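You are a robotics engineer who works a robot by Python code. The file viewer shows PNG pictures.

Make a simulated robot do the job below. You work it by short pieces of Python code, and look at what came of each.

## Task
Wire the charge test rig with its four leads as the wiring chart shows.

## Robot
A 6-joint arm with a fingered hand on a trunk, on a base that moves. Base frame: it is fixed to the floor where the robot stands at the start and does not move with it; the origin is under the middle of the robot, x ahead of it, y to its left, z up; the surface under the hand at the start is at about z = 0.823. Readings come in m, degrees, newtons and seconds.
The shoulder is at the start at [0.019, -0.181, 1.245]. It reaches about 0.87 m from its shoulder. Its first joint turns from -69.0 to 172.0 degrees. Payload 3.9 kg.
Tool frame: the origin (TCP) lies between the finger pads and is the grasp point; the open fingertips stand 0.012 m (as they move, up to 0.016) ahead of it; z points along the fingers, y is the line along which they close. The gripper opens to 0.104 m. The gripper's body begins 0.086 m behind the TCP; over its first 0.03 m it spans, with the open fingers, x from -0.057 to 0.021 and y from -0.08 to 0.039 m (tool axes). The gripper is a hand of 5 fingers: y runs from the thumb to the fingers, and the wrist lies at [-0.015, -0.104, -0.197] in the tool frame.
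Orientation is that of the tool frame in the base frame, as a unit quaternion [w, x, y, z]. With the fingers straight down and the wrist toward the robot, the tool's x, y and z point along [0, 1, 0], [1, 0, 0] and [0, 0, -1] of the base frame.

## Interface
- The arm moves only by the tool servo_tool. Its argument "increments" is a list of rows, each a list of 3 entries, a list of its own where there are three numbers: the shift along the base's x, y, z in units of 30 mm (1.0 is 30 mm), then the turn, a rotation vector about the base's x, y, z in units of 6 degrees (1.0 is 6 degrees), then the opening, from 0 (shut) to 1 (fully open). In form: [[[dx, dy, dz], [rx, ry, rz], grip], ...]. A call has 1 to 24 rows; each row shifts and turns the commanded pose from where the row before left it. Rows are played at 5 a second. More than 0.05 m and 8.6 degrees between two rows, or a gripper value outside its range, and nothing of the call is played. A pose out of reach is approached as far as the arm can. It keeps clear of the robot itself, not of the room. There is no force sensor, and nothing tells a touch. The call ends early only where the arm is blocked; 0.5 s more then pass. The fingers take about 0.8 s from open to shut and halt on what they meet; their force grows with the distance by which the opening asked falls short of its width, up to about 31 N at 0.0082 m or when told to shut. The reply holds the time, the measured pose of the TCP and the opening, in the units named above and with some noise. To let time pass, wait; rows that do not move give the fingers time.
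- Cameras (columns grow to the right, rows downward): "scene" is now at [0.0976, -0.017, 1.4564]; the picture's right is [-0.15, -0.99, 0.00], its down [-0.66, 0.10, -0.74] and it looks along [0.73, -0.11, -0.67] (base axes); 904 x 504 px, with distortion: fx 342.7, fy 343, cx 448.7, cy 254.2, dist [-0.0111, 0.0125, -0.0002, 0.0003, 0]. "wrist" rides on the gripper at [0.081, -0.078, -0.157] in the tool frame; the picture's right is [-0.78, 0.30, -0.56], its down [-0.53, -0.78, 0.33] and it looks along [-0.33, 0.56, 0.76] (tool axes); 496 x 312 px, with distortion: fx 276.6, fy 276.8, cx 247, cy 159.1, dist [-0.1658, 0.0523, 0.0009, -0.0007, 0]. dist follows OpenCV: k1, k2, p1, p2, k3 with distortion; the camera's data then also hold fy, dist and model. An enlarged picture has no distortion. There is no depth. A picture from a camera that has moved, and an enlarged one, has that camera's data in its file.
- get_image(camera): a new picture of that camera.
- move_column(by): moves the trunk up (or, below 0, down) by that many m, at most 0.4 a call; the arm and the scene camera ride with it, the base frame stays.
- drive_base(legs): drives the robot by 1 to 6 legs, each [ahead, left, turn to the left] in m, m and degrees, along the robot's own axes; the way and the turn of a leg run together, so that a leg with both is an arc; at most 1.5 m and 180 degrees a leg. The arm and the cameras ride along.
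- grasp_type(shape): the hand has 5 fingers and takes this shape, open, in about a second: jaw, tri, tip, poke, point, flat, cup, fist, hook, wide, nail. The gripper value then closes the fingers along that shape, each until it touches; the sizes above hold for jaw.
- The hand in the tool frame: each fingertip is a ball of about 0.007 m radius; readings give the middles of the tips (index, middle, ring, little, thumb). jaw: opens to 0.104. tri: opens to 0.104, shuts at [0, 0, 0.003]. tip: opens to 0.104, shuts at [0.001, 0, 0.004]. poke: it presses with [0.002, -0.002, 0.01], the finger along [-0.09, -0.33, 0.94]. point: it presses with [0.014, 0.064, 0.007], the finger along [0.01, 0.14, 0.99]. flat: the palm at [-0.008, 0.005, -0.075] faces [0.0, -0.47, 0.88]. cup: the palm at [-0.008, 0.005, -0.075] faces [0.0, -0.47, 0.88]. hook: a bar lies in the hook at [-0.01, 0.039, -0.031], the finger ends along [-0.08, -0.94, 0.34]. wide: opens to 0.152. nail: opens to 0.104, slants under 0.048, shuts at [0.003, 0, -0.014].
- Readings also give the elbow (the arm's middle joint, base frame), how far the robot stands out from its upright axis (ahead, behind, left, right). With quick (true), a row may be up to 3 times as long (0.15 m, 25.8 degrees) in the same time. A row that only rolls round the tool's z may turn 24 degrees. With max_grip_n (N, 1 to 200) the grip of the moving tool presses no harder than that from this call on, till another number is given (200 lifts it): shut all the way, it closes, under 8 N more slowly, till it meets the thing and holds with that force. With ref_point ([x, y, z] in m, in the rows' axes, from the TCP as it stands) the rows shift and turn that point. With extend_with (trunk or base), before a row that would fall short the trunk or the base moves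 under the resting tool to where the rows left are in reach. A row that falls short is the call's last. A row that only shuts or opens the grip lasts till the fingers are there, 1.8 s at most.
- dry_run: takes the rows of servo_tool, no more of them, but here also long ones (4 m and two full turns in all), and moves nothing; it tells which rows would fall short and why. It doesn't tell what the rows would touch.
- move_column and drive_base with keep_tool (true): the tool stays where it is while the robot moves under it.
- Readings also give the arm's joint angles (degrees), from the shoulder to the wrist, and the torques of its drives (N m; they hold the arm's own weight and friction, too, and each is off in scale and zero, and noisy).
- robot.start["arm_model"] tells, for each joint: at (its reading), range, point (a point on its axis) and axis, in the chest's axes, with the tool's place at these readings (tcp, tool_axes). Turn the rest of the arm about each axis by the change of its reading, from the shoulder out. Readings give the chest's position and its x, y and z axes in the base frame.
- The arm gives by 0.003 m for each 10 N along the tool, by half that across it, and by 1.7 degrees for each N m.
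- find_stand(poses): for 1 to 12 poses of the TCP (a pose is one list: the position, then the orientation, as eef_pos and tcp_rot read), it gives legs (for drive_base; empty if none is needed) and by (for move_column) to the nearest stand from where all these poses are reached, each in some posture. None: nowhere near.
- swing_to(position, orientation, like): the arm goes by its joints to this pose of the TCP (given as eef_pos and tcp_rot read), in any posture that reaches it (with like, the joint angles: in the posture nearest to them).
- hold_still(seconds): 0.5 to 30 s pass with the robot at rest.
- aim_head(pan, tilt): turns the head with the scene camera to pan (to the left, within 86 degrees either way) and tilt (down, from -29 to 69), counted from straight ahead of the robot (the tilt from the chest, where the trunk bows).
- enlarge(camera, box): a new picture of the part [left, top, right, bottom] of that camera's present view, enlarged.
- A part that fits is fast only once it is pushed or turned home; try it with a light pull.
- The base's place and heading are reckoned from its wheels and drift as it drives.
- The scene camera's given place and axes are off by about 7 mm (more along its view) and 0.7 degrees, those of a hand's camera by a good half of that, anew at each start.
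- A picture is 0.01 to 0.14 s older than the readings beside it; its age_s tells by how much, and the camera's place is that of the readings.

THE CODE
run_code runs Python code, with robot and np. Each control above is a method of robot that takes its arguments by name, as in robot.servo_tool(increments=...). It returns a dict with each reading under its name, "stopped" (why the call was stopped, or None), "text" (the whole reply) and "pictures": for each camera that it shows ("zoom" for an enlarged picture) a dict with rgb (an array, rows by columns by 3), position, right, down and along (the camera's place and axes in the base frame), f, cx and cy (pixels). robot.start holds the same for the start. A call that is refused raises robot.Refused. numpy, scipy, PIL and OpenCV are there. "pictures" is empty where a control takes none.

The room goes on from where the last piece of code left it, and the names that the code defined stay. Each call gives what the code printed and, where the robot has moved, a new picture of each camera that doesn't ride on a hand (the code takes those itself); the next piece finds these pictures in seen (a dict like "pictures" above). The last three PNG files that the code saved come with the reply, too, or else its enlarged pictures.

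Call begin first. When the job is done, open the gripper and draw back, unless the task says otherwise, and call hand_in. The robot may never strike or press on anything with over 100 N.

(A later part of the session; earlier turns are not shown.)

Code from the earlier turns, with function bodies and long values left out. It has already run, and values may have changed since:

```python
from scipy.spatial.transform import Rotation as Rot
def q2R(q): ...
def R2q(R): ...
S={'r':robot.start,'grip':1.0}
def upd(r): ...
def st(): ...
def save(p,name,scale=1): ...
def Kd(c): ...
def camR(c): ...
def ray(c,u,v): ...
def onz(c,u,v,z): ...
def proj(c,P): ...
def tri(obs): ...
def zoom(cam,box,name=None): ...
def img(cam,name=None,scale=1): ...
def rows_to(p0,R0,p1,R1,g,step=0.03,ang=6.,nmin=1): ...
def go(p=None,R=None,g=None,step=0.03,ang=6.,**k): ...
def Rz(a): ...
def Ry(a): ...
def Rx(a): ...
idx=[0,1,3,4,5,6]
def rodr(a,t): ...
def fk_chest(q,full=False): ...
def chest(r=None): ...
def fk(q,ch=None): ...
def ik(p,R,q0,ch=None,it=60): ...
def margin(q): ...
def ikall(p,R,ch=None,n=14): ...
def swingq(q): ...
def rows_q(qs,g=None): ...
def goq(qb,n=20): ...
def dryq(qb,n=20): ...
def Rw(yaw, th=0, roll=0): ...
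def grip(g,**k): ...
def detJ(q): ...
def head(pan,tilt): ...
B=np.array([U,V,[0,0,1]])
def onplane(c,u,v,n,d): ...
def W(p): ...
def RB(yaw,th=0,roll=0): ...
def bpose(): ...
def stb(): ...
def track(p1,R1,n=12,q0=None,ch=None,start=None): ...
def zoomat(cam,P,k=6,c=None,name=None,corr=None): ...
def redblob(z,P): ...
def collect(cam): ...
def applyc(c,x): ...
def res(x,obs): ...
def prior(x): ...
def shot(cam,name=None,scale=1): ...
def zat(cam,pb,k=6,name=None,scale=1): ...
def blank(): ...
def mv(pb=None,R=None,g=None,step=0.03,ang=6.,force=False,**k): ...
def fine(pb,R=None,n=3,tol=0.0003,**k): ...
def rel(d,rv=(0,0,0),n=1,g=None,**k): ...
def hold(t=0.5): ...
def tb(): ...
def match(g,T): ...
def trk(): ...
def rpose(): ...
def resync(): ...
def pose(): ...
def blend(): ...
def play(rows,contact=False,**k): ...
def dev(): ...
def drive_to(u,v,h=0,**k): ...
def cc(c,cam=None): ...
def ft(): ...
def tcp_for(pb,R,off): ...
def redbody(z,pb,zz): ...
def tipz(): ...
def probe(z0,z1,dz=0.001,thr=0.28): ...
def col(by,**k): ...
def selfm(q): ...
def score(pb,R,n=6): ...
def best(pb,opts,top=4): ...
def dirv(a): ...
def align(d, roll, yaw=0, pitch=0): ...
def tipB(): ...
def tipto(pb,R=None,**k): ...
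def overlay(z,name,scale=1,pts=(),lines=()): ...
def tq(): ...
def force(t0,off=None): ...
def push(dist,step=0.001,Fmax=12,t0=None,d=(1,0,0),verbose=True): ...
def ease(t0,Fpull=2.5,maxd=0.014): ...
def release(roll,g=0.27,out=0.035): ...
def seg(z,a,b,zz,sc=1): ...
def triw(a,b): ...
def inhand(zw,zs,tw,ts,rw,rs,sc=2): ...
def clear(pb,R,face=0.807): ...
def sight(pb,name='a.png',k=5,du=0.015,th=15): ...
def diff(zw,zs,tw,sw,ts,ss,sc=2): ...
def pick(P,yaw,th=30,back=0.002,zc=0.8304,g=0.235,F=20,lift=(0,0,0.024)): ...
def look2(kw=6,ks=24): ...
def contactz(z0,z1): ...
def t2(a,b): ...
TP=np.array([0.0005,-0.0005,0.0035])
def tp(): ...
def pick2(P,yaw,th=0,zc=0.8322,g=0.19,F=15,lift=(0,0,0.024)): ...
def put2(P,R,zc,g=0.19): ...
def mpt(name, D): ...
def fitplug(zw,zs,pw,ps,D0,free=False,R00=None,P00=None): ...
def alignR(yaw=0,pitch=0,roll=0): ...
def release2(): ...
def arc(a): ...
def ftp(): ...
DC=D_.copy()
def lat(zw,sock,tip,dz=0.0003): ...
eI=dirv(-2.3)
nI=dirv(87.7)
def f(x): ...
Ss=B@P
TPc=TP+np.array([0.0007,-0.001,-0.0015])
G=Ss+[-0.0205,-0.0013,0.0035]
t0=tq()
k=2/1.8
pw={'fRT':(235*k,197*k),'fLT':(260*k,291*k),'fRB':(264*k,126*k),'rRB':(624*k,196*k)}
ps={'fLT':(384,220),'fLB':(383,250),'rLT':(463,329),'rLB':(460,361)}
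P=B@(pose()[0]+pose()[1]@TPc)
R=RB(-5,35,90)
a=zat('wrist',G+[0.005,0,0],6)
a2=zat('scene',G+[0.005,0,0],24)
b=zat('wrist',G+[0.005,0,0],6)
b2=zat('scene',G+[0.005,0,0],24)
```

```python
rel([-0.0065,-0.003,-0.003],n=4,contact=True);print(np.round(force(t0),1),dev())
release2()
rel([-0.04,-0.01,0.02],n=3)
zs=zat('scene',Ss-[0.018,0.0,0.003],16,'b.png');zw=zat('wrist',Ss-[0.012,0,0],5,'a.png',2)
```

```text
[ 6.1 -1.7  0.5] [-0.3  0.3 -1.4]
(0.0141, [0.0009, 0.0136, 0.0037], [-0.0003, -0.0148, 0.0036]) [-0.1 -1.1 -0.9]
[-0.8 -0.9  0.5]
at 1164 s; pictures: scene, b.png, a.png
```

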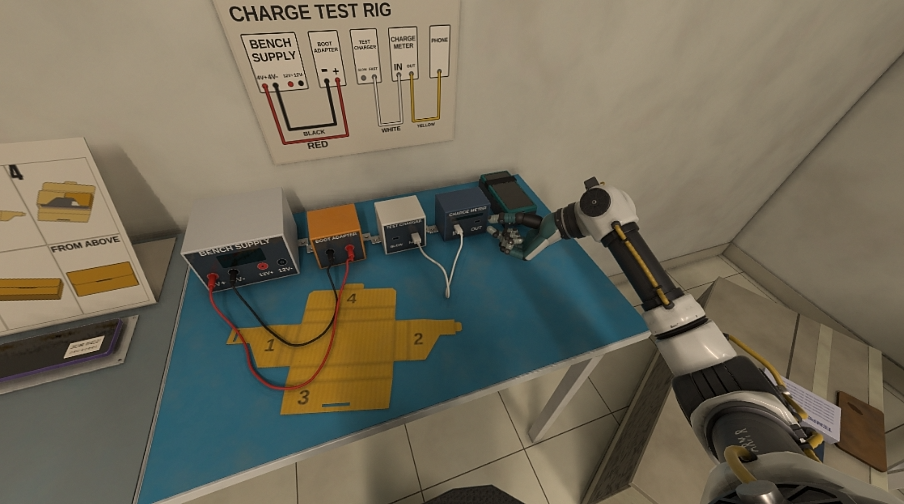

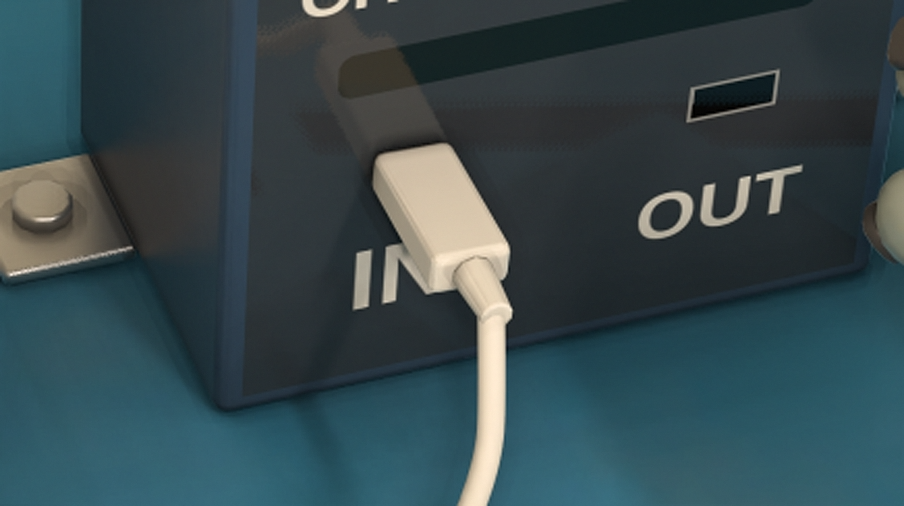

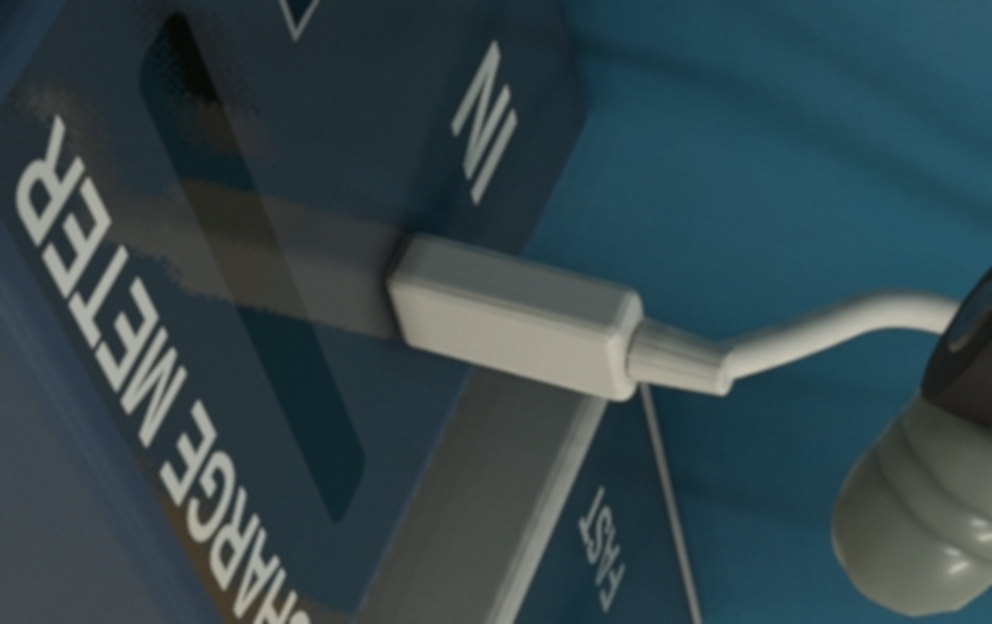

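```python
rel([-0.04,0,0.05],n=3)
R=RB(30,30,45);mv(tcp_for([0.62,-0.44,0.97],R,TP),R,step=0.02)
col(0.06)
R=RB(90,5,0);mv(tcp_for([0.58,-0.36,1.0],R,TP),R,step=0.02)
drive_to(0.03,0.2,0);drive_to(0.03,0.55,0);head(10,48);stb()
zs=shot('scene','a.png',1.5)
```

```text
t 1169.3 tcpB [ 0.6169 -0.4444  1.0303] w 0.0141 J [  24.8   46.9  115.    65.2 -105.2  106.4] baseB [ 0.1403 -0.1257] 0.0 chestz 1.2483
Traceback (most recent call last):
  File "code208", line 5, in <module>
    R=RB(90,5,0);mv(tcp_for([0.58,-0.36,1.0],R,TP),R,step=0.02)
                 ~~^^^^^^^^^^^^^^^^^^^^^^^^^^^^^^^^^^^^^^^^^^^^
  File "code28", line 16, in mv
    if (me>2e-3 or mm<0.5 or ms<0.025): raise RuntimeError(f'path bad q={np.round(q[idx])} margin={mm:.1f} err={me:.4f} sv={ms:.3f}')
                                        ^^^^^^^^^^^^^^^^^^^^^^^^^^^^^^^^^^^^^^^^^^^^^^^^^^^^^^^^^^^^^^^^^^^^^^^^^^^^^^^^^^^^^^^^^^^^^
RuntimeError: path bad q=[  21.    8.  132.   12. -113.   11.] margin=0.0 err=0.0000 sv=0.058
at 1169 s; pictures: scene
```

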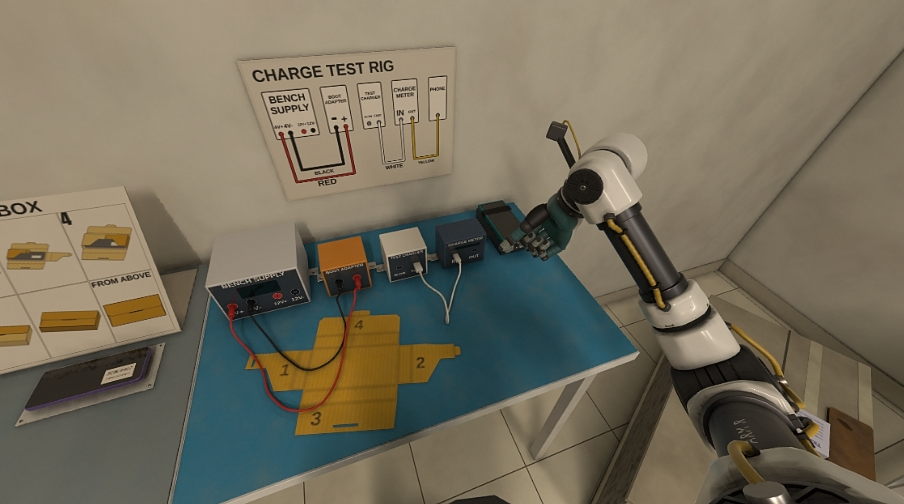

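```python
drive_to(0.03,-0.1,0)
R=RB(90,5,-15);mv(tcp_for([0.56,-0.34,0.98],R,TP),R,step=0.02)
drive_to(0.03,0.55,0);head(10,48);stb()
zs=shot('scene','a.png',1.5)
```

```text
t 1171.2 tcpB [ 0.6169 -0.4444  1.0303] w 0.0141 J [  24.8   47.   115.1   65.3 -105.1  106.5] baseB [ 0.0258 -0.0995] 0.2 chestz 1.2477
t 1178.9 tcpB [ 0.5594 -0.3415  0.9833] w 0.0141 J [ 19.4   7.  119.9   9.5 -85.2   5.9] baseB [0.0359 0.5648] -0.5 chestz 1.2485
t 1180.3 tcpB [0.5652 0.3238 0.9835] w 0.0141 J [ 19.4   7.  119.9   9.6 -85.1   6. ] baseB [0.0359 0.5648] -0.5 chestz 1.2485
at 1180 s; pictures: scene, a.png
```

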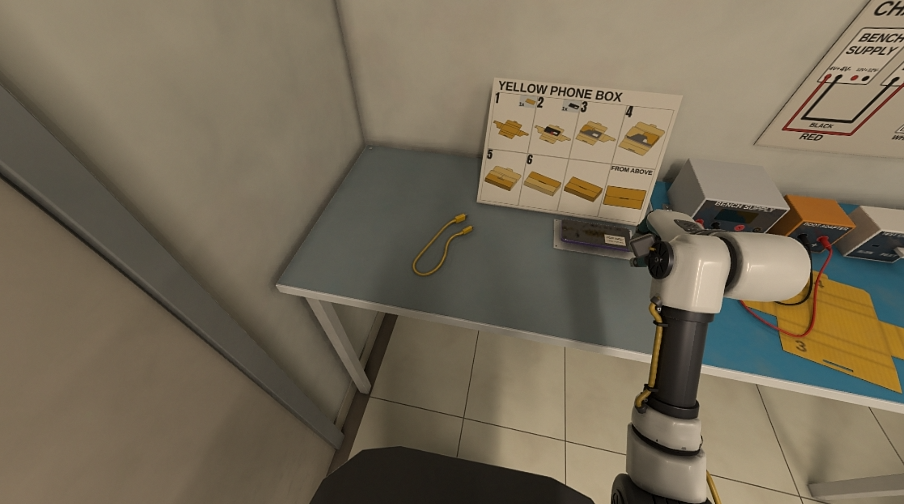

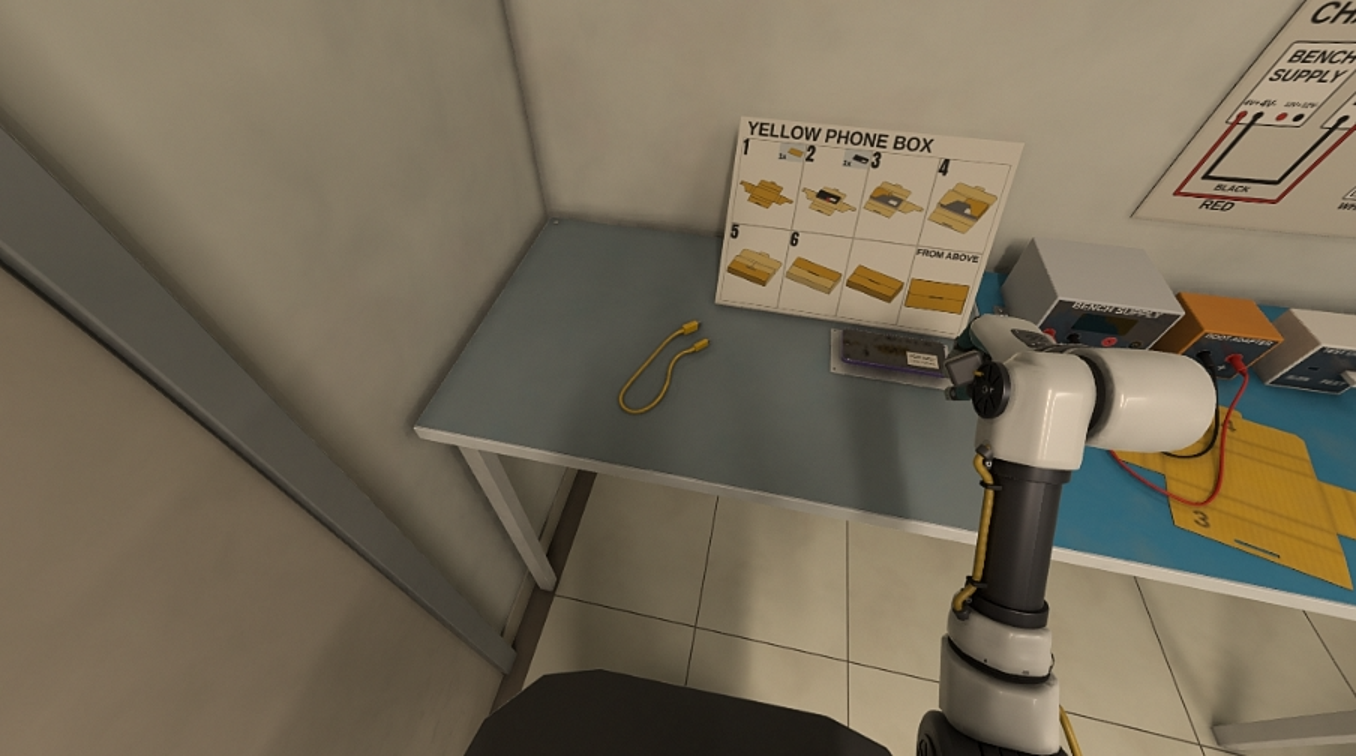

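```python
for nm,uv,z_ in [('A',(690,327),0.83),('C',(700,345),0.83),('loop',(635,412),0.825),('signL',(716,304),0.8232),('signR',(962,338),0.8232),('tblFL',(414,427),0.8232),('tblBL',(550,219),0.8232),('wall1',(515,668),0),('wall2',(580,475),0),('frame',(505,672),0)]:
    print(nm,B@onz(zs,uv[0]/1.5,uv[1]/1.5,z_))
PA=B@onz(zs,690/1.5,327/1.5,0.83)
z2=zat('scene',PA+[-0.02,-0.01,0],12,'a.png')
print(S['r']['text'][-330:])
```

```text
A [0.7583 0.6532 0.83  ]
C [0.7193 0.6304 0.83  ]
loop [0.5703 0.7068 0.825 ]
signL [0.8318 0.6171 0.8232]
signR [0.8199 0.1967 0.8232]
tblFL [0.4883 1.0196 0.8232]
tblBL [1.0385 0.9987 0.8232]
wall1 [0.3304 1.0069 0.    ]
wall2 [0.885  1.0037 0.    ]
frame [0.3177 1.0281 0.    ]
06]
elbow: [0.2921, 0.2568, 0.9435]
trunk travel left (down, up): [-0.352, 0.105]
robot x, y, heading: [0.2341, 0.5152, -21.3]
stands out: [0.565, 0.307, 0.29, 0.309]
chest position: [0.2151, 0.5224, 1.2485]
chest axes: [[0.9304, -0.3652, -0.0314], [0.3654, 0.9308, 0.0023], [0.0284, -0.0136, 0.9995]]
head pan, tilt: [10.1, 48.1]
at 1180 s; pictures: a.png
```

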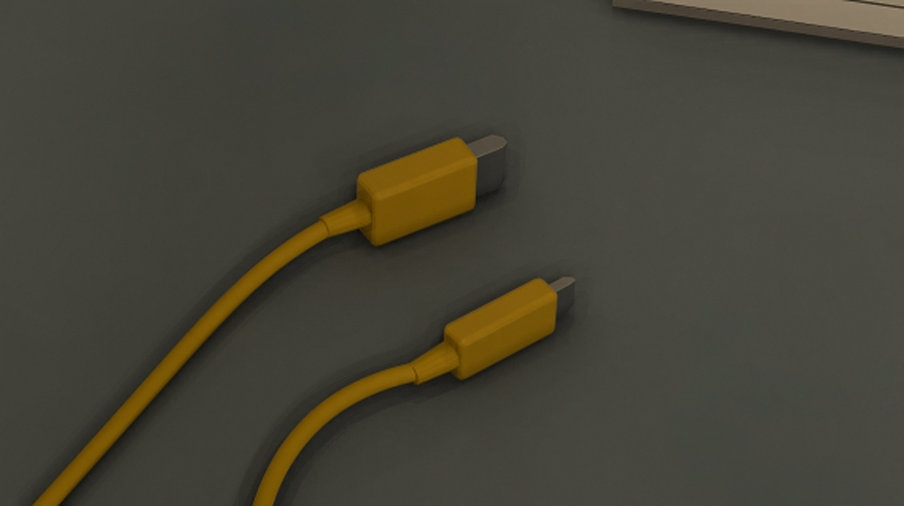

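```python
print(seg(z2,(467,146),(365,184),0.8385))
def hyp(P,R,bu,bv,h,off=None,dz=0):
    off=TP if off is None else off
    b0,h0=bpose();M=Rot.from_euler('z',h0-h,degrees=True).as_matrix()
    P2=np.r_[b0[:2],0]+M@(np.array(P)-[bu,bv,dz]);R2=M@R
    return W(tcp_for(P2,R2,off)),R2
def chain(L,bu,bv,h,dz=0,n=10):
    q=None;st=None;out=[]
    for P,o in L:
        p1,R1=hyp(P,RB(*o),bu,bv,h,dz=dz)
        q,mm,me,ms=track(p1,R1,n,q0=q,start=st);st=(p1,R1)
        out.append(f'[m{mm:.0f} e{me*1000:.0f} s{selfm(q):.0f} v{ms:.3f}]')
    return ' '.join(out),np.round(q[idx])
for bu,bv,h in [(0.1,0.68,0),(0.14,0.68,0),(0.14,0.62,10),(0.12,0.6,20),(0.1,0.56,30),(0.14,0.56,30),(0.12,0.5,40)]:
    print(bu,bv,h,chain([((0.758,0.653,0.87),(127,0,0)),((0.758,0.653,0.832),(127,0,0))],bu,bv,h))
```

```text
(array([0.7643, 0.6433, 0.8385]), array([0.7489, 0.6631, 0.8385]), np.float64(-52.02658264977257))
0.1 0.68 0 ('[m8 e0 s3 v0.086] [m8 e0 s4 v0.073]', array([ 49., -14.,  48.,   9., -63., -31.]))
0.14 0.68 0 ('[m6 e0 s-2 v0.105] [m6 e0 s-1 v0.108]', array([ 39., -16.,  65.,   6., -71., -31.]))
0.14 0.62 10 ('[m9 e0 s1 v0.105] [m9 e0 s1 v0.122]', array([ 35., -13.,  71.,   3., -71., -23.]))
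0.12 0.6 20 ('[m19 e0 s10 v0.104] [m19 e0 s10 v0.127]', array([ 34.,  -3.,  74.,   7., -71., -16.]))
0.1 0.56 30 ('[m28 e0 s19 v0.104] [m28 e0 s18 v0.126]', array([ 33.,   5.,  75.,   9., -70.,  -9.]))
0.14 0.56 30 ('[m25 e0 s14 v0.102] [m25 e0 s14 v0.144]', array([ 27.,   2.,  85.,   7., -73.,  -7.]))
0.12 0.5 40 ('[m27 e0 s22 v0.103] [m32 e0 s21 v0.138]', array([ 28.,   9.,  82.,   7., -71.,   2.]))
at 1180 s; pictures: none, as the robot has not moved
```

```python
L=[((0.758,0.653,0.87),(127,0,0)),((0.66,0.63,0.97),(127,0,-15)),((0.62,0.60,1.1),(122,0,-40)),((0.60,0.57,1.24),(117,0,-65)),((0.60,0.57,1.34),(117,0,-80))]
for dz in (0,0.1):
    print(chain(L,0.08,0.56,27,dz))
drive_to(0.08,0.56,27);head(-5,48)
grip(0.19,max_grip_n=200)
R=RB(127,0,0);mv(tcp_for([0.735,0.645,0.89],R,TP),R,step=0.02);hold();stb()
zw=zat('wrist',[0.755,0.655,0.835],3,'a.png',2)
```

```text
('[m25 e0 s17 v0.105] [m24 e0 s11 v0.108] [m4 e0 s9 v0.066] [m0 e55 s10 v0.057] [m0 e55 s14 v0.058]', array([ 30.,   1., 144.,   0., -59.,   1.]))
('[m25 e0 s17 v0.085] [m23 e0 s8 v0.102] [m12 e0 s5 v0.088] [m0 e0 s4 v0.050] [m0 e14 s7 v0.046]', array([  7.,   1., 144.,  -0., -34.,   1.]))
t 1182.7 tcpB [0.5652 0.3238 0.9835] w 0.0141 J [ 19.4   7.1 119.9   9.6 -85.2   6. ] baseB [0.085  0.5611] 25.9 chestz 1.2488
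t 1187.6 tcpB [0.7355 0.6442 0.8934] w 0.0206 J [ 37.1   0.1  80.2   6.8 -79.2 -10.2] baseB [0.085  0.5611] 25.9 chestz 1.2483
at 1188 s; pictures: scene, a.png
```

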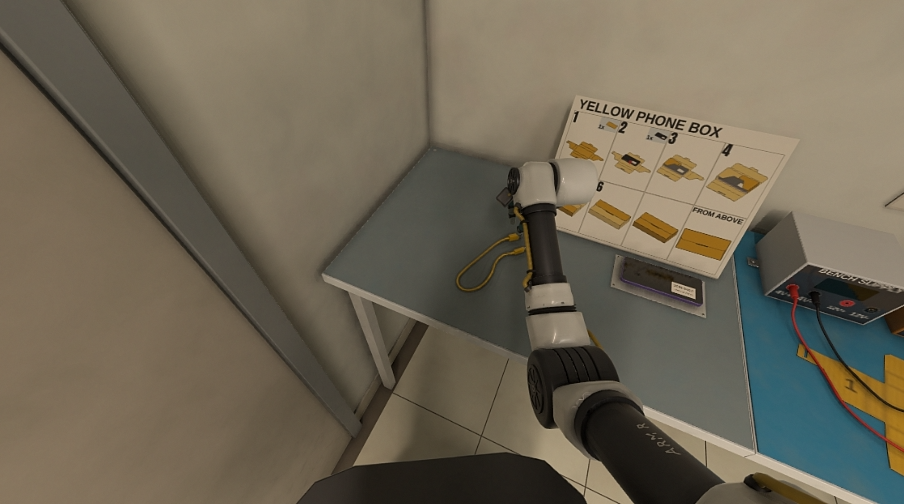

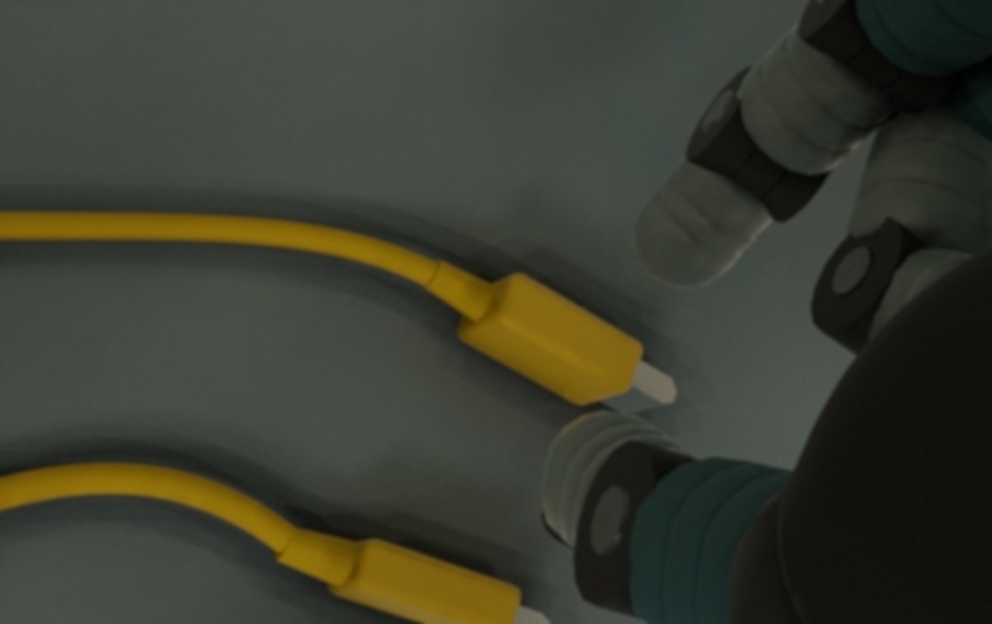

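```python
A,C,yawA=seg(zw,(637,366),(511,292),0.8385,2);print(A,C,yawA,np.linalg.norm(A-C))
print(seg(zw,(584,405),(460,337),0.8237,2))
for u_,dz in [(0.71,0),(0.71,0.1),(0.74,0.05),(0.74,0.1)]:
    L=[((0.758,0.653,0.87),(127,0,0)),((u_,0.64,0.97),(127,0,-15)),((u_,0.63,1.1),(122,0,-35)),((u_,0.62,1.24),(117,0,-52)),((u_,0.62,1.34),(117,0,-62))]
    print(u_,dz,chain(L,0.085,0.561,25.9,dz))
```

```text
[0.7699 0.6356 0.8385] [0.7546 0.6557 0.8385] -52.71301274686673 0.02521398890509998
(array([0.767 , 0.6326, 0.8237]), array([0.7514, 0.6524, 0.8237]), np.float64(-51.903616798201526))
0.71 0 ('[m24 e0 s16 v0.117] [m24 e0 s13 v0.125] [m24 e0 s14 v0.105] [m20 e0 s15 v0.097] [m20 e0 s18 v0.097]', array([ 50.,  -0., 123.,   1., -72.,  -0.]))
0.71 0.1 ('[m24 e0 s16 v0.086] [m24 e0 s11 v0.099] [m24 e0 s11 v0.119] [m21 e0 s10 v0.106] [m18 e0 s13 v0.101]', array([ 32.,  -0., 126.,   1., -57.,  -1.]))
0.74 0.05 ('[m24 e0 s16 v0.105] [m24 e0 s15 v0.113] [m27 e0 s16 v0.120] [m25 e0 s17 v0.111] [m25 e0 s19 v0.110]', array([ 42.,   3., 119.,   3., -61.,   1.]))
0.74 0.1 ('[m24 e0 s16 v0.086] [m24 e0 s14 v0.096] [m26 e0 s15 v0.124] [m26 e0 s15 v0.116] [m24 e0 s17 v0.113]', array([ 35.,   3., 120.,   3., -53.,   2.]))
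at 1188 s; pictures: none, as the robot has not moved
```

```python
Pc=(A+C)/2-0.002*dirv(yawA);print(Pc)
pick2(Pc,127.6,th=0,zc=0.8328,g=0.19,F=22)
```

```text
[0.761  0.6473 0.8385]
(0.0045, [0.0013, 0.0091, 0.0039], [-0.0003, -0.0114, 0.0029])
(0.003, [0.0012, 0.0082, 0.0038], [0.0003, -0.0102, 0.0027])
at 1194 s; pictures: scene, a.png
```

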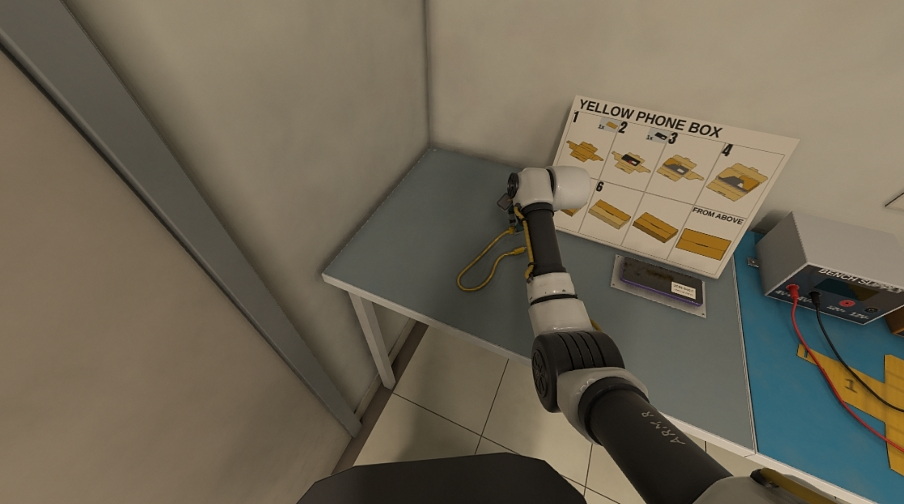

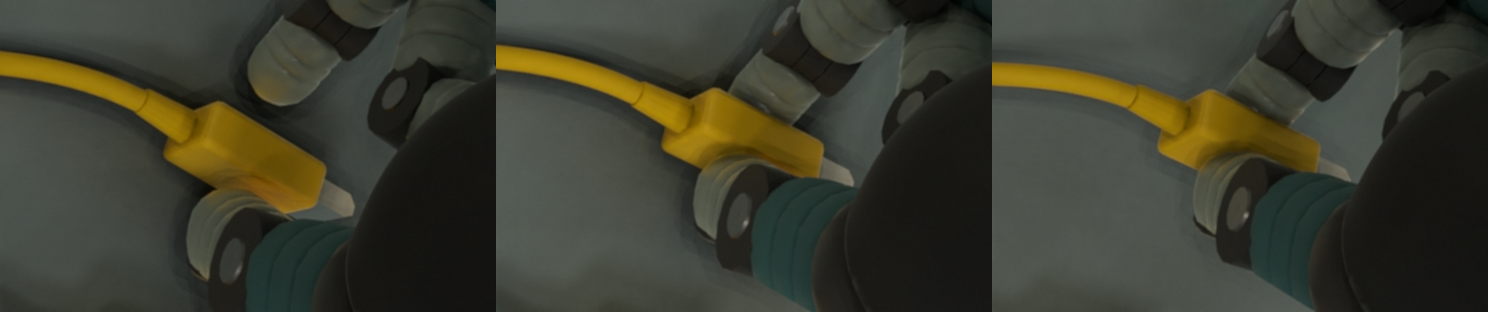

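```python
for P,o in [((0.735,0.645,0.90),(127,0,-5)),((0.71,0.64,0.97),(127,0,-15)),((0.70,0.62,1.1),(122,0,-35)),((0.70,0.61,1.2),(117,0,-48))]:
    R=RB(*o);mv(tcp_for(P,R,TP),R,step=0.012,ang=3)
hold();print(ft());stb()
zw=zat('wrist',tp(),2,'a.png',1.5)
```

```text
(0.0026, [0.0012, 0.0082, 0.0038], [0.0011, -0.0098, 0.0027])
t 1203.3 tcpB [0.6981 0.6084 1.2027] w 0.0026 J [ 34.6   0.4 126.7   1.3 -74.6  -0.4] baseB [0.085  0.5611] 25.9 chestz 1.2485
at 1203 s; pictures: scene, a.png
```

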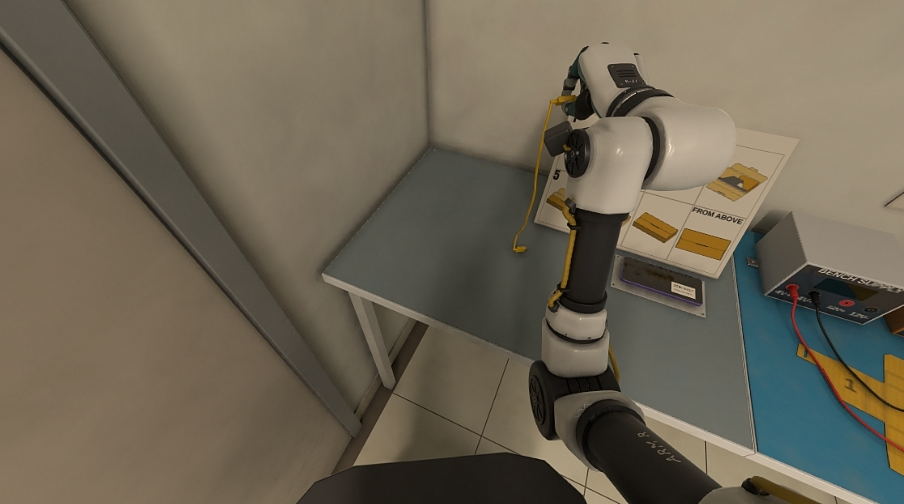

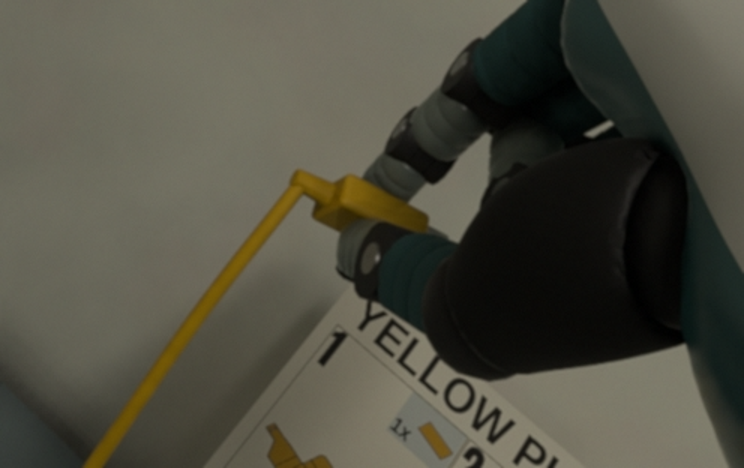

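```python
for P,o in [((0.70,0.61,1.27),(117,0,-55)),((0.69,0.61,1.325),(117,0,-60))]:
    R=RB(*o);mv(tcp_for(P,R,TP),R,step=0.008,ang=3)
hold(2);print(ft());stb()
zs=zat('scene',[0.68,0.63,0.89],5,'b.png')
zw=zat('wrist',tp(),3,'a.png',1.5)
```

```text
(0.0026, [0.0012, 0.0082, 0.0038], [0.0011, -0.0098, 0.0027])
t 1209.7 tcpB [0.6879 0.6084 1.3272] w 0.0026 J [ 47.8  -1.1 127.5   0.5 -76.3  -1. ] baseB [0.085  0.5611] 25.9 chestz 1.2485
at 1210 s; pictures: scene, b.png, a.png
```

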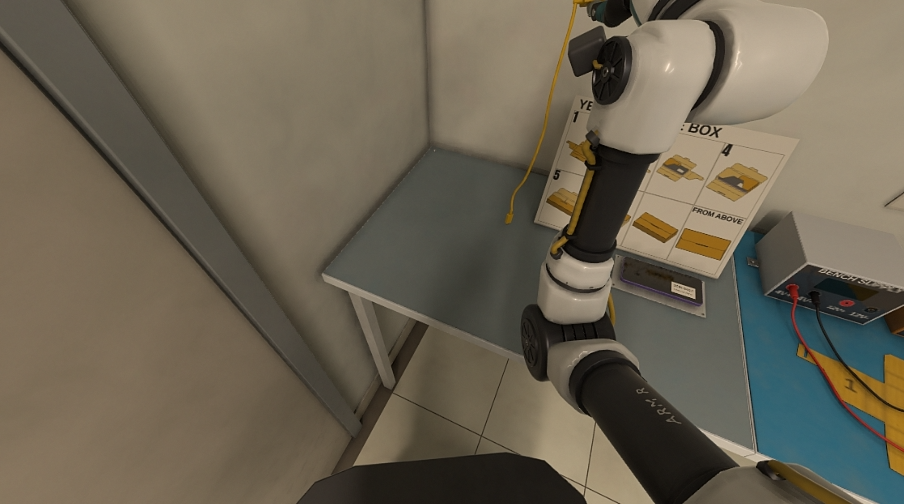

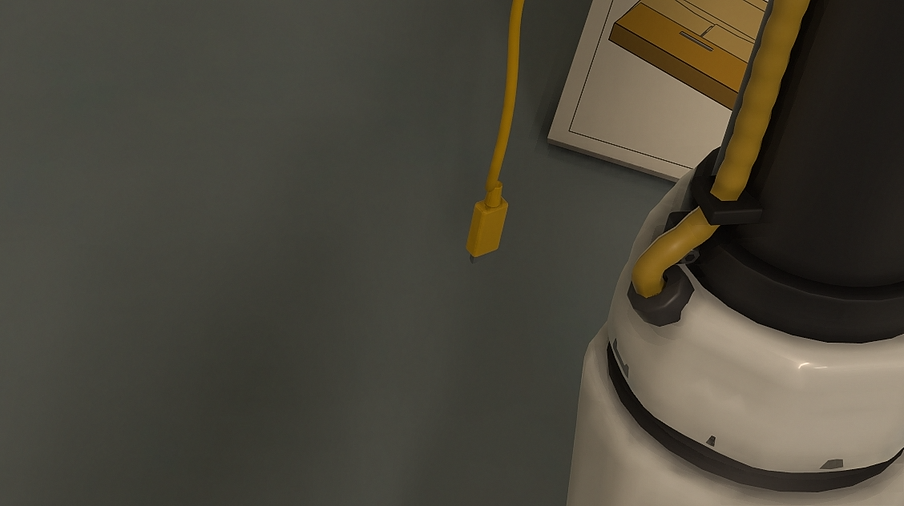

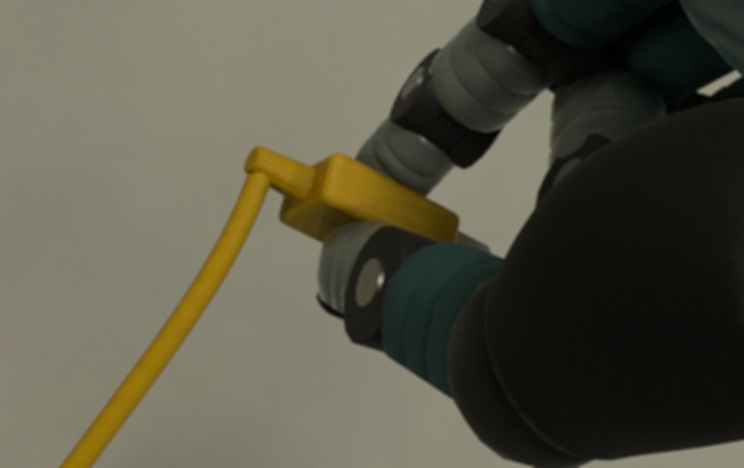

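```python
head(-12,35)
drive_to(0.01,0.52,26);hold(1)
drive_to(0.01,0.50,0);hold(1);print(ft());stb()
shot('scene','a.png')
```

```text
t 1215.9 tcpB [0.6879 0.6084 1.3272] w 0.0026 J [ 47.8  -1.1 127.4   0.5 -76.3  -1. ] baseB [0.0064 0.5197] 26.1 chestz 1.2495
t 1219.4 tcpB [0.6136 0.5697 1.3273] w 0.0019 J [ 47.8  -1.2 127.4   0.5 -76.3  -1. ] baseB [0.0118 0.4991] 0.0 chestz 1.2493
(0.0019, [0.001, 0.0068, 0.0042], [-0.0001, -0.0102, 0.0032])
t 1220.4 tcpB [0.5774 0.2786 1.3272] w 0.0019 J [ 47.8  -1.1 127.5   0.5 -76.4  -1. ] baseB [0.0118 0.4991] 0.1 chestz 1.2493
at 1221 s; pictures: scene, a.png
```

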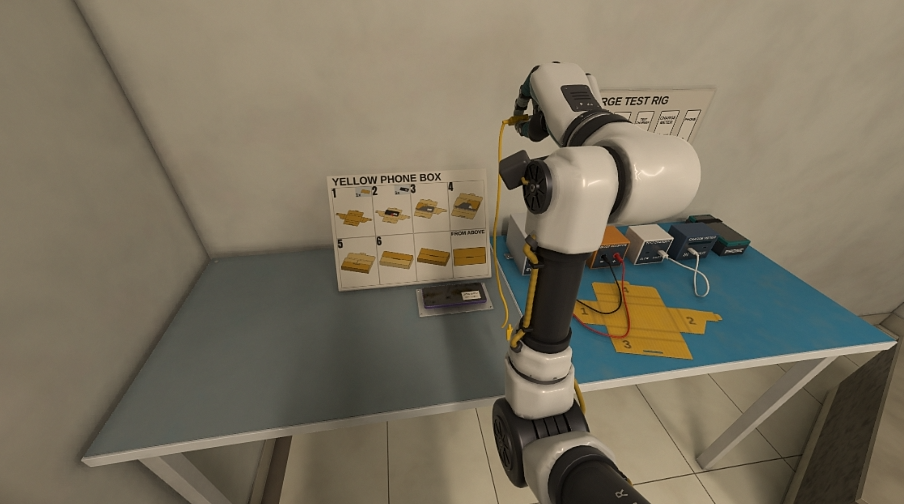

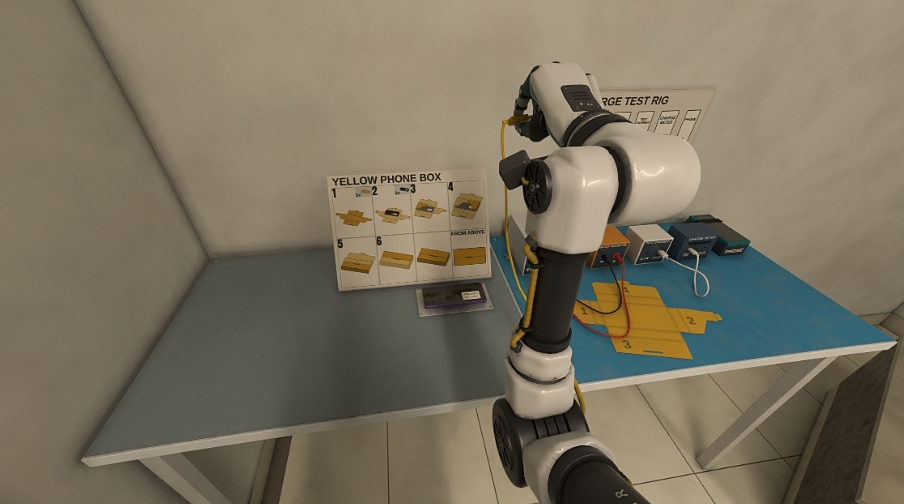

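```python
hold(4)
drive_to(0.02,-0.2,0);print(ft())
hold(8);stb()
ims=[]
for i in range(4):
    ims.append(zat('scene',[0.58,-0.41,0.93],3)['rgb'][:,200:700]);hold(0.5)
save(np.hstack(ims),'a.png',0.8)
zw=zat('wrist',tp(),3,'b.png',1.5)
```

```text
t 1231.7 tcpB [0.5774 0.2786 1.3272] w 0.0026 J [ 47.9  -1.4 127.5   0.3 -76.4  -1.2] baseB [ 0.0195 -0.1936] 0.0 chestz 1.2471
(0.0026, [0.0008, 0.0079, 0.0038], [-0.0001, -0.0102, 0.0032])
t 1239.8 tcpB [ 0.5859 -0.4171  1.3258] w 0.0026 J [ 47.8  -1.1 127.5   0.5 -76.4  -1. ] baseB [ 0.0195 -0.1935] 0.0 chestz 1.2478
at 1244 s; pictures: scene, a.png, b.png
```

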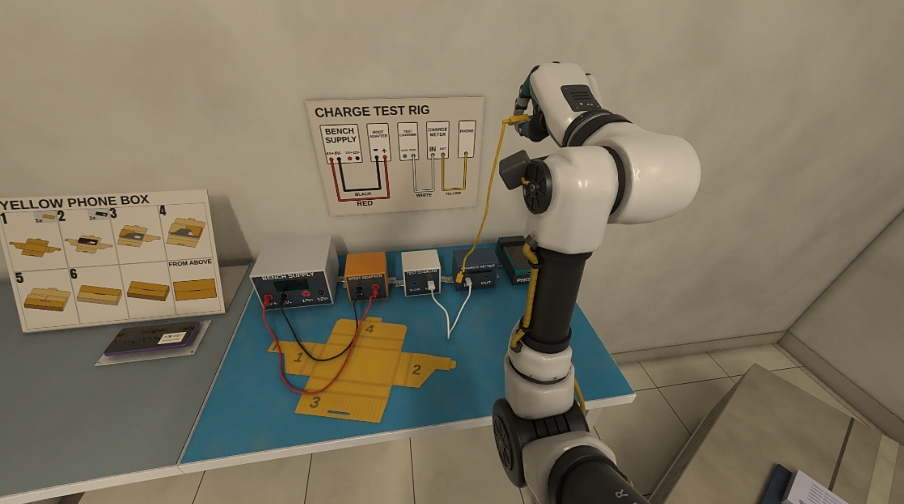

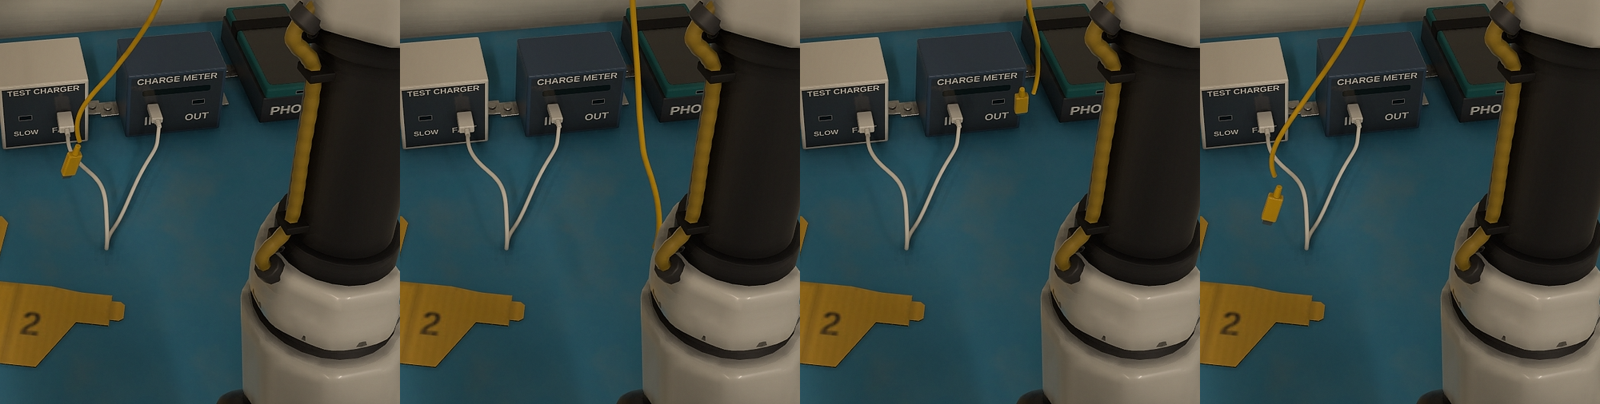

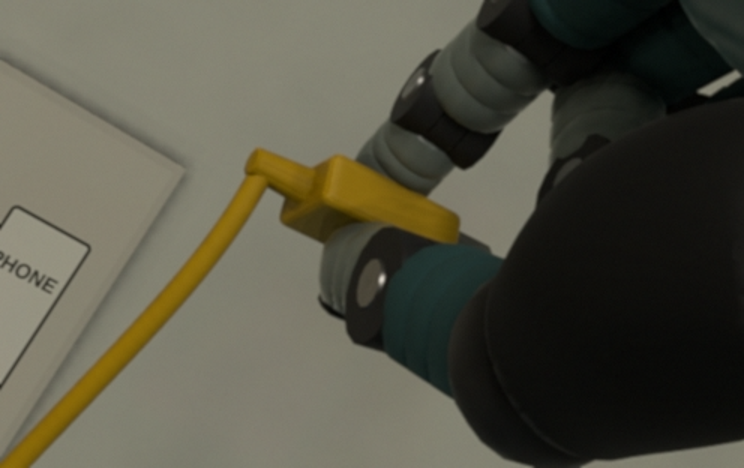

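```python
import cv2,time
def ytrack():
    c=shot('scene');im=c['rgb'].astype(int)
    m=(im[...,0]>95)&(im[...,0]-im[...,2]>70)&(im[...,1]>60)
    row=m[235:240,420:520];xs=np.nonzero(row.any(0))[0]
    return (xs.mean()+420) if len(xs) else np.nan
def amp(n=8):
    out=[]
    for i in range(n):
        out.append(ytrack());hold(0.5)
    return np.round(out)
print(amp());hold(30);print(amp());hold(30);print(amp(),S['r']['time_s'])
```

```text
[468. 503. 486. 486. 506. 472. 514. 466.]
[482. 511. 466. 516. 464. 506. 480. 489.]
[510. 474. 494. 498. 477. 514. 466. 514.] 1323.1
at 1323 s; pictures: scene
```

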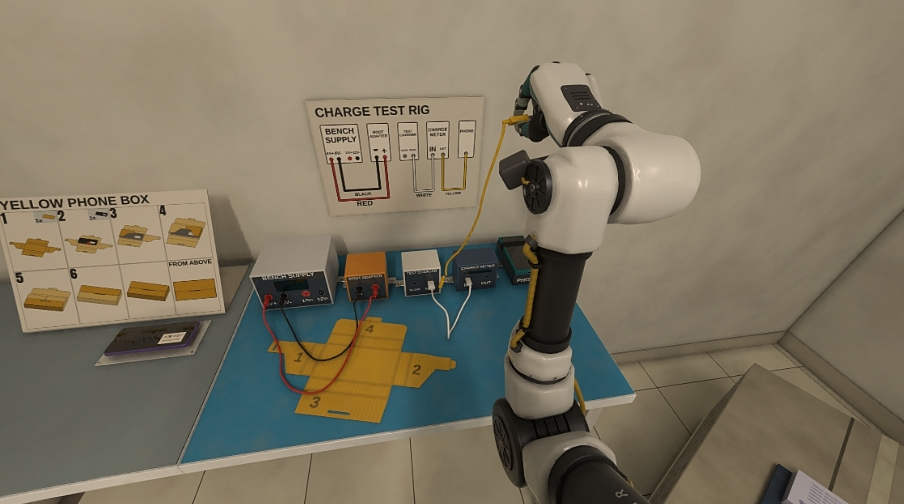

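```python
zs=shot('scene')
for nm,uv,z_ in [('cornerFR',(635,393),0.8232),('front',(400,425),0.8232),('whiteloop',(449,338),0.825),('INplug',(467,280),0.869),('flap',(456,364),0.824),('rightedge',(590,322),0.8232)]:
    print(nm,B@onz(zs,*uv,z_))
b0,h0=bpose()
L=[((0.59,-0.55,1.32),(91,0,-60)),((0.59,-0.55,1.25),(91,0,-52)),((0.53,-0.52,1.15),(95,0,-45)),((0.51,-0.42,1.03),(110,0,-30)),((0.53,-0.40,0.92),(135,0,-10)),((0.57,-0.45,0.88),(165,0,0)),((0.62,-0.48,0.84),(182,0,0))]
print(chain(L,b0[0],b0[1],h0))
print(chain(L,-0.02,-0.2,0))
print(chain(L[3:],0.08,-0.2,0))
```

```text
cornerFR [ 0.4207 -0.6835  0.8232]
front [ 0.4489 -0.2088  0.8232]
whiteloop [ 0.6292 -0.3396  0.825 ]
INplug [ 0.7714 -0.4166  0.869 ]
flap [ 0.5577 -0.3403  0.824 ]
rightedge [ 0.6124 -0.693   0.8232]
('[m17 e0 s58 v0.066] [m21 e0 s58 v0.062] [m14 e4 s74 v0.000] [m14 e1 s116 v0.000] [m0 e237 s135 v0.048] [m0 e326 s133 v0.066] [m0 e396 s133 v0.063]', array([ -66.,  147.,   47., -153.,  -60.,  172.]))
('[m18 e0 s49 v0.091] [m29 e0 s48 v0.094] [m17 e0 s51 v0.059] [m16 e0 s28 v0.062] [m19 e0 s25 v0.086] [m16 e0 s32 v0.069] [m10 e63 s36 v0.000]', array([  72.,   12.,   12.,   37.,  -92., -108.]))
('[m0 e14 s42 v0.035] [m0 e0 s30 v0.038] [m10 e0 s33 v0.087] [m8 e0 s34 v0.063]', array([  47.,   17.,   56.,   50., -106.,  -92.]))
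at 1326 s; pictures: none, as the robot has not moved
```

```python
Wp=[(0.635,-0.575,1.32),(0.635,-0.575,1.255),(0.59,-0.575,1.21),(0.54,-0.55,1.15),(0.52,-0.46,1.06),(0.54,-0.42,0.97),(0.575,-0.44,0.90)]
def plan(Wp,yaws,bu,bv,h=0):
    q=None;st=None;res=[]
    for P,yw in zip(Wp,yaws):
        bestc=None
        for ro in range(-70,1,10):
            if res and (ro<res[-1][1][2]-0 or ro>res[-1][1][2]+30): continue
            p1,R1=hyp(P,RB(yw,0,ro),bu,bv,h)
            q1,mm,me,ms=track(p1,R1,5,q0=q,start=st)
            sc=min(mm,selfm(q1)*1.5,ms*300) if me<1.5e-3 else -99
            sc+=ro*0.03
            if bestc is None or sc>bestc[0]: bestc=(sc,q1,(p1,R1),(yw,0,ro))
        sc,q,st,o=bestc;res.append((P,o));print(P,o,round(sc,1),np.round(q[idx]))
    return res
res=plan(Wp,[91,91,100,110,120,135,155],b0[0],b0[1])
```

```text
(0.635, -0.575, 1.32) (91, 0, -30) 19.6 [ 69.  27.  94.  29. -94.   2.]
(0.635, -0.575, 1.255) (91, 0, -30) 21.3 [ 57.  31. 101.  31. -87.   5.]
(0.59, -0.575, 1.21) (100, 0, -20) 21.6 [ 51.  40. 105.  48. -93.   4.]
(0.54, -0.55, 1.15) (110, 0, -10) 18.7 [ 42.  46. 112.  61. -96.   4.]
(0.52, -0.46, 1.06) (120, 0, -10) 20.0 [ 28.  35. 122.  55. -93.  -1.]
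(0.54, -0.42, 0.97) (135, 0, -10) 22.1 [ 26.  23. 111.  54. -91. -24.]
(0.575, -0.44, 0.9) (155, 0, -10) 21.2 [ 35.  22.  82.  63. -94. -57.]
at 1326 s; pictures: none, as the robot has not moved
```

```python
head(-20,48)
R=RB(91,0,-40);mv(tcp_for((0.62,-0.56,1.31),R,TP),R,step=0.004,ang=1)
mv(tcp_for((0.62,-0.56,1.285),R,TP),R,step=0.002,ang=1)
ims=[]
for i in range(4):
    ims.append(zat('scene',[0.62,-0.54,0.87],3)['rgb'][:,200:700]);hold(0.5)
save(np.hstack(ims),'a.png',0.8);print(ft())
```

```text
(0.0027, [0.0005, 0.007, 0.0034], [0.0002, -0.0097, 0.0033])
at 1344 s; pictures: scene, a.png
```

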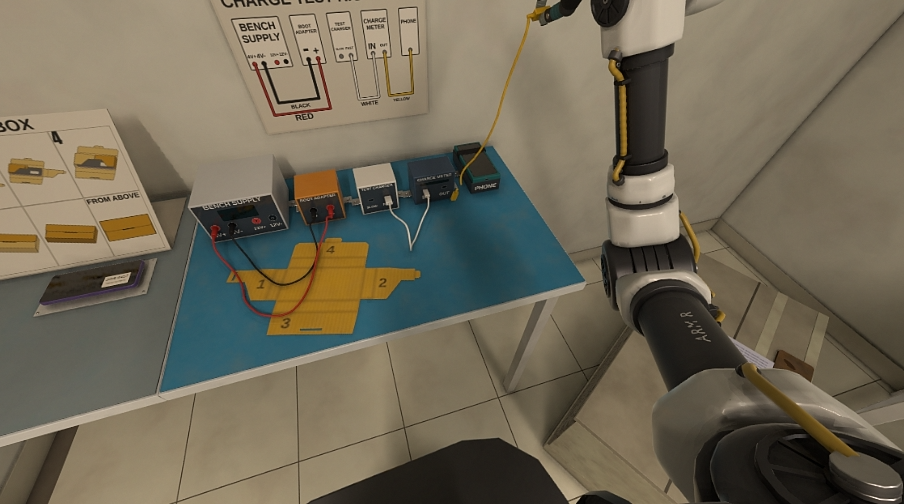

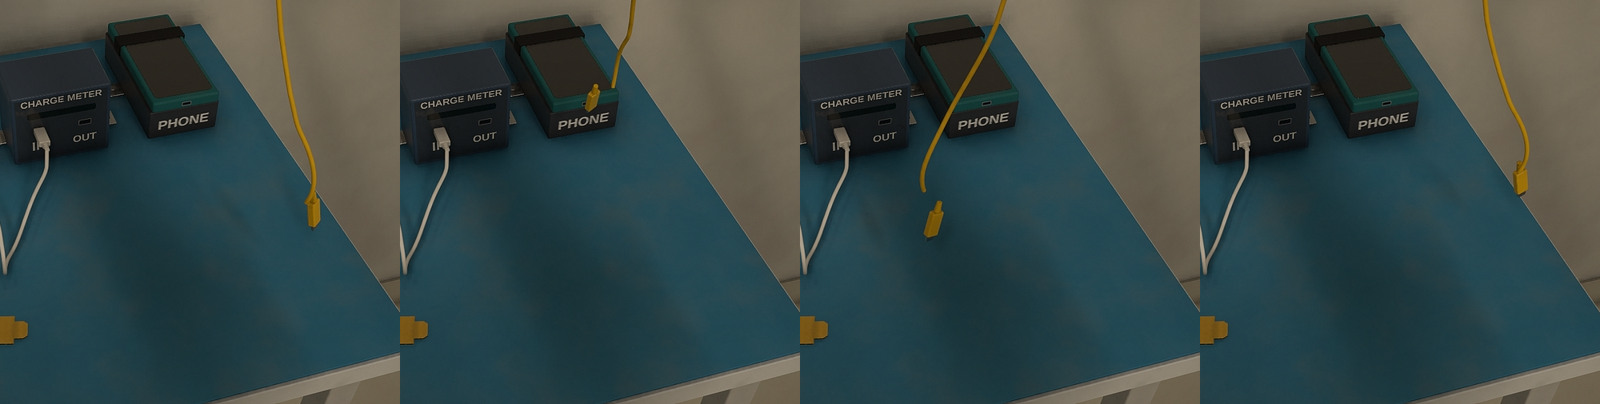

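```python
mv(tcp_for((0.61,-0.555,1.255),R,TP),R,step=0.0015,ang=1)
ims=[]
for i in range(4):
    ims.append(zat('scene',[0.62,-0.54,0.85],3)['rgb'][:,200:700]);hold(0.5)
save(np.hstack(ims),'a.png',0.8);print(ft())
```

```text
(0.0025, [0.0005, 0.007, 0.0034], [0.0004, -0.0104, 0.0029])
at 1355 s; pictures: scene, a.png
```

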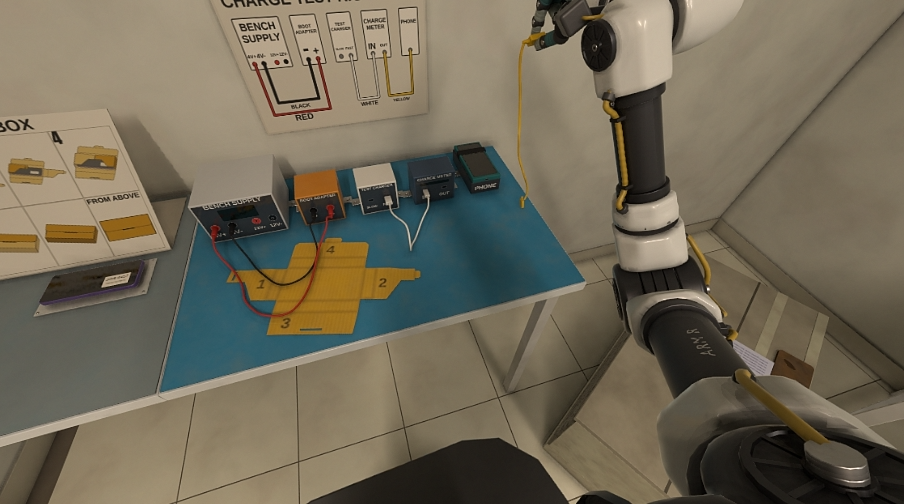

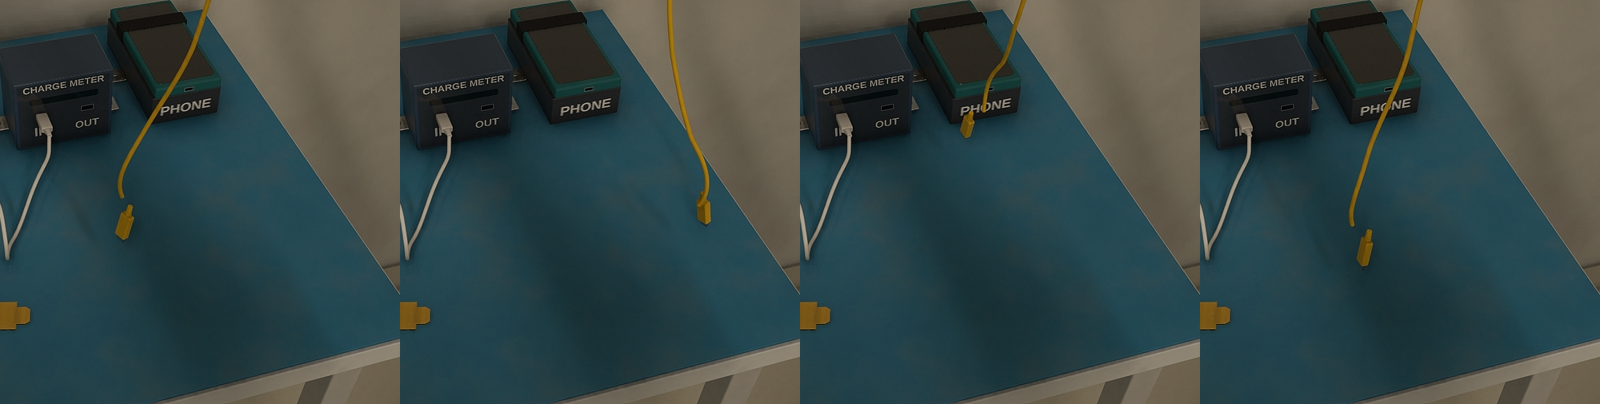

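```python
mv(tcp_for((0.61,-0.555,1.228),R,TP),R,step=0.001,ang=1)
ims=[]
for i in range(4):
    ims.append(zat('scene',[0.62,-0.54,0.85],3)['rgb'][:,200:700]);hold(0.5)
save(np.hstack(ims),'a.png',0.8);print(ft())
```

```text
(0.0024, [0.0007, 0.0072, 0.0041], [0.0009, -0.0092, 0.0031])
at 1367 s; pictures: scene, a.png
```

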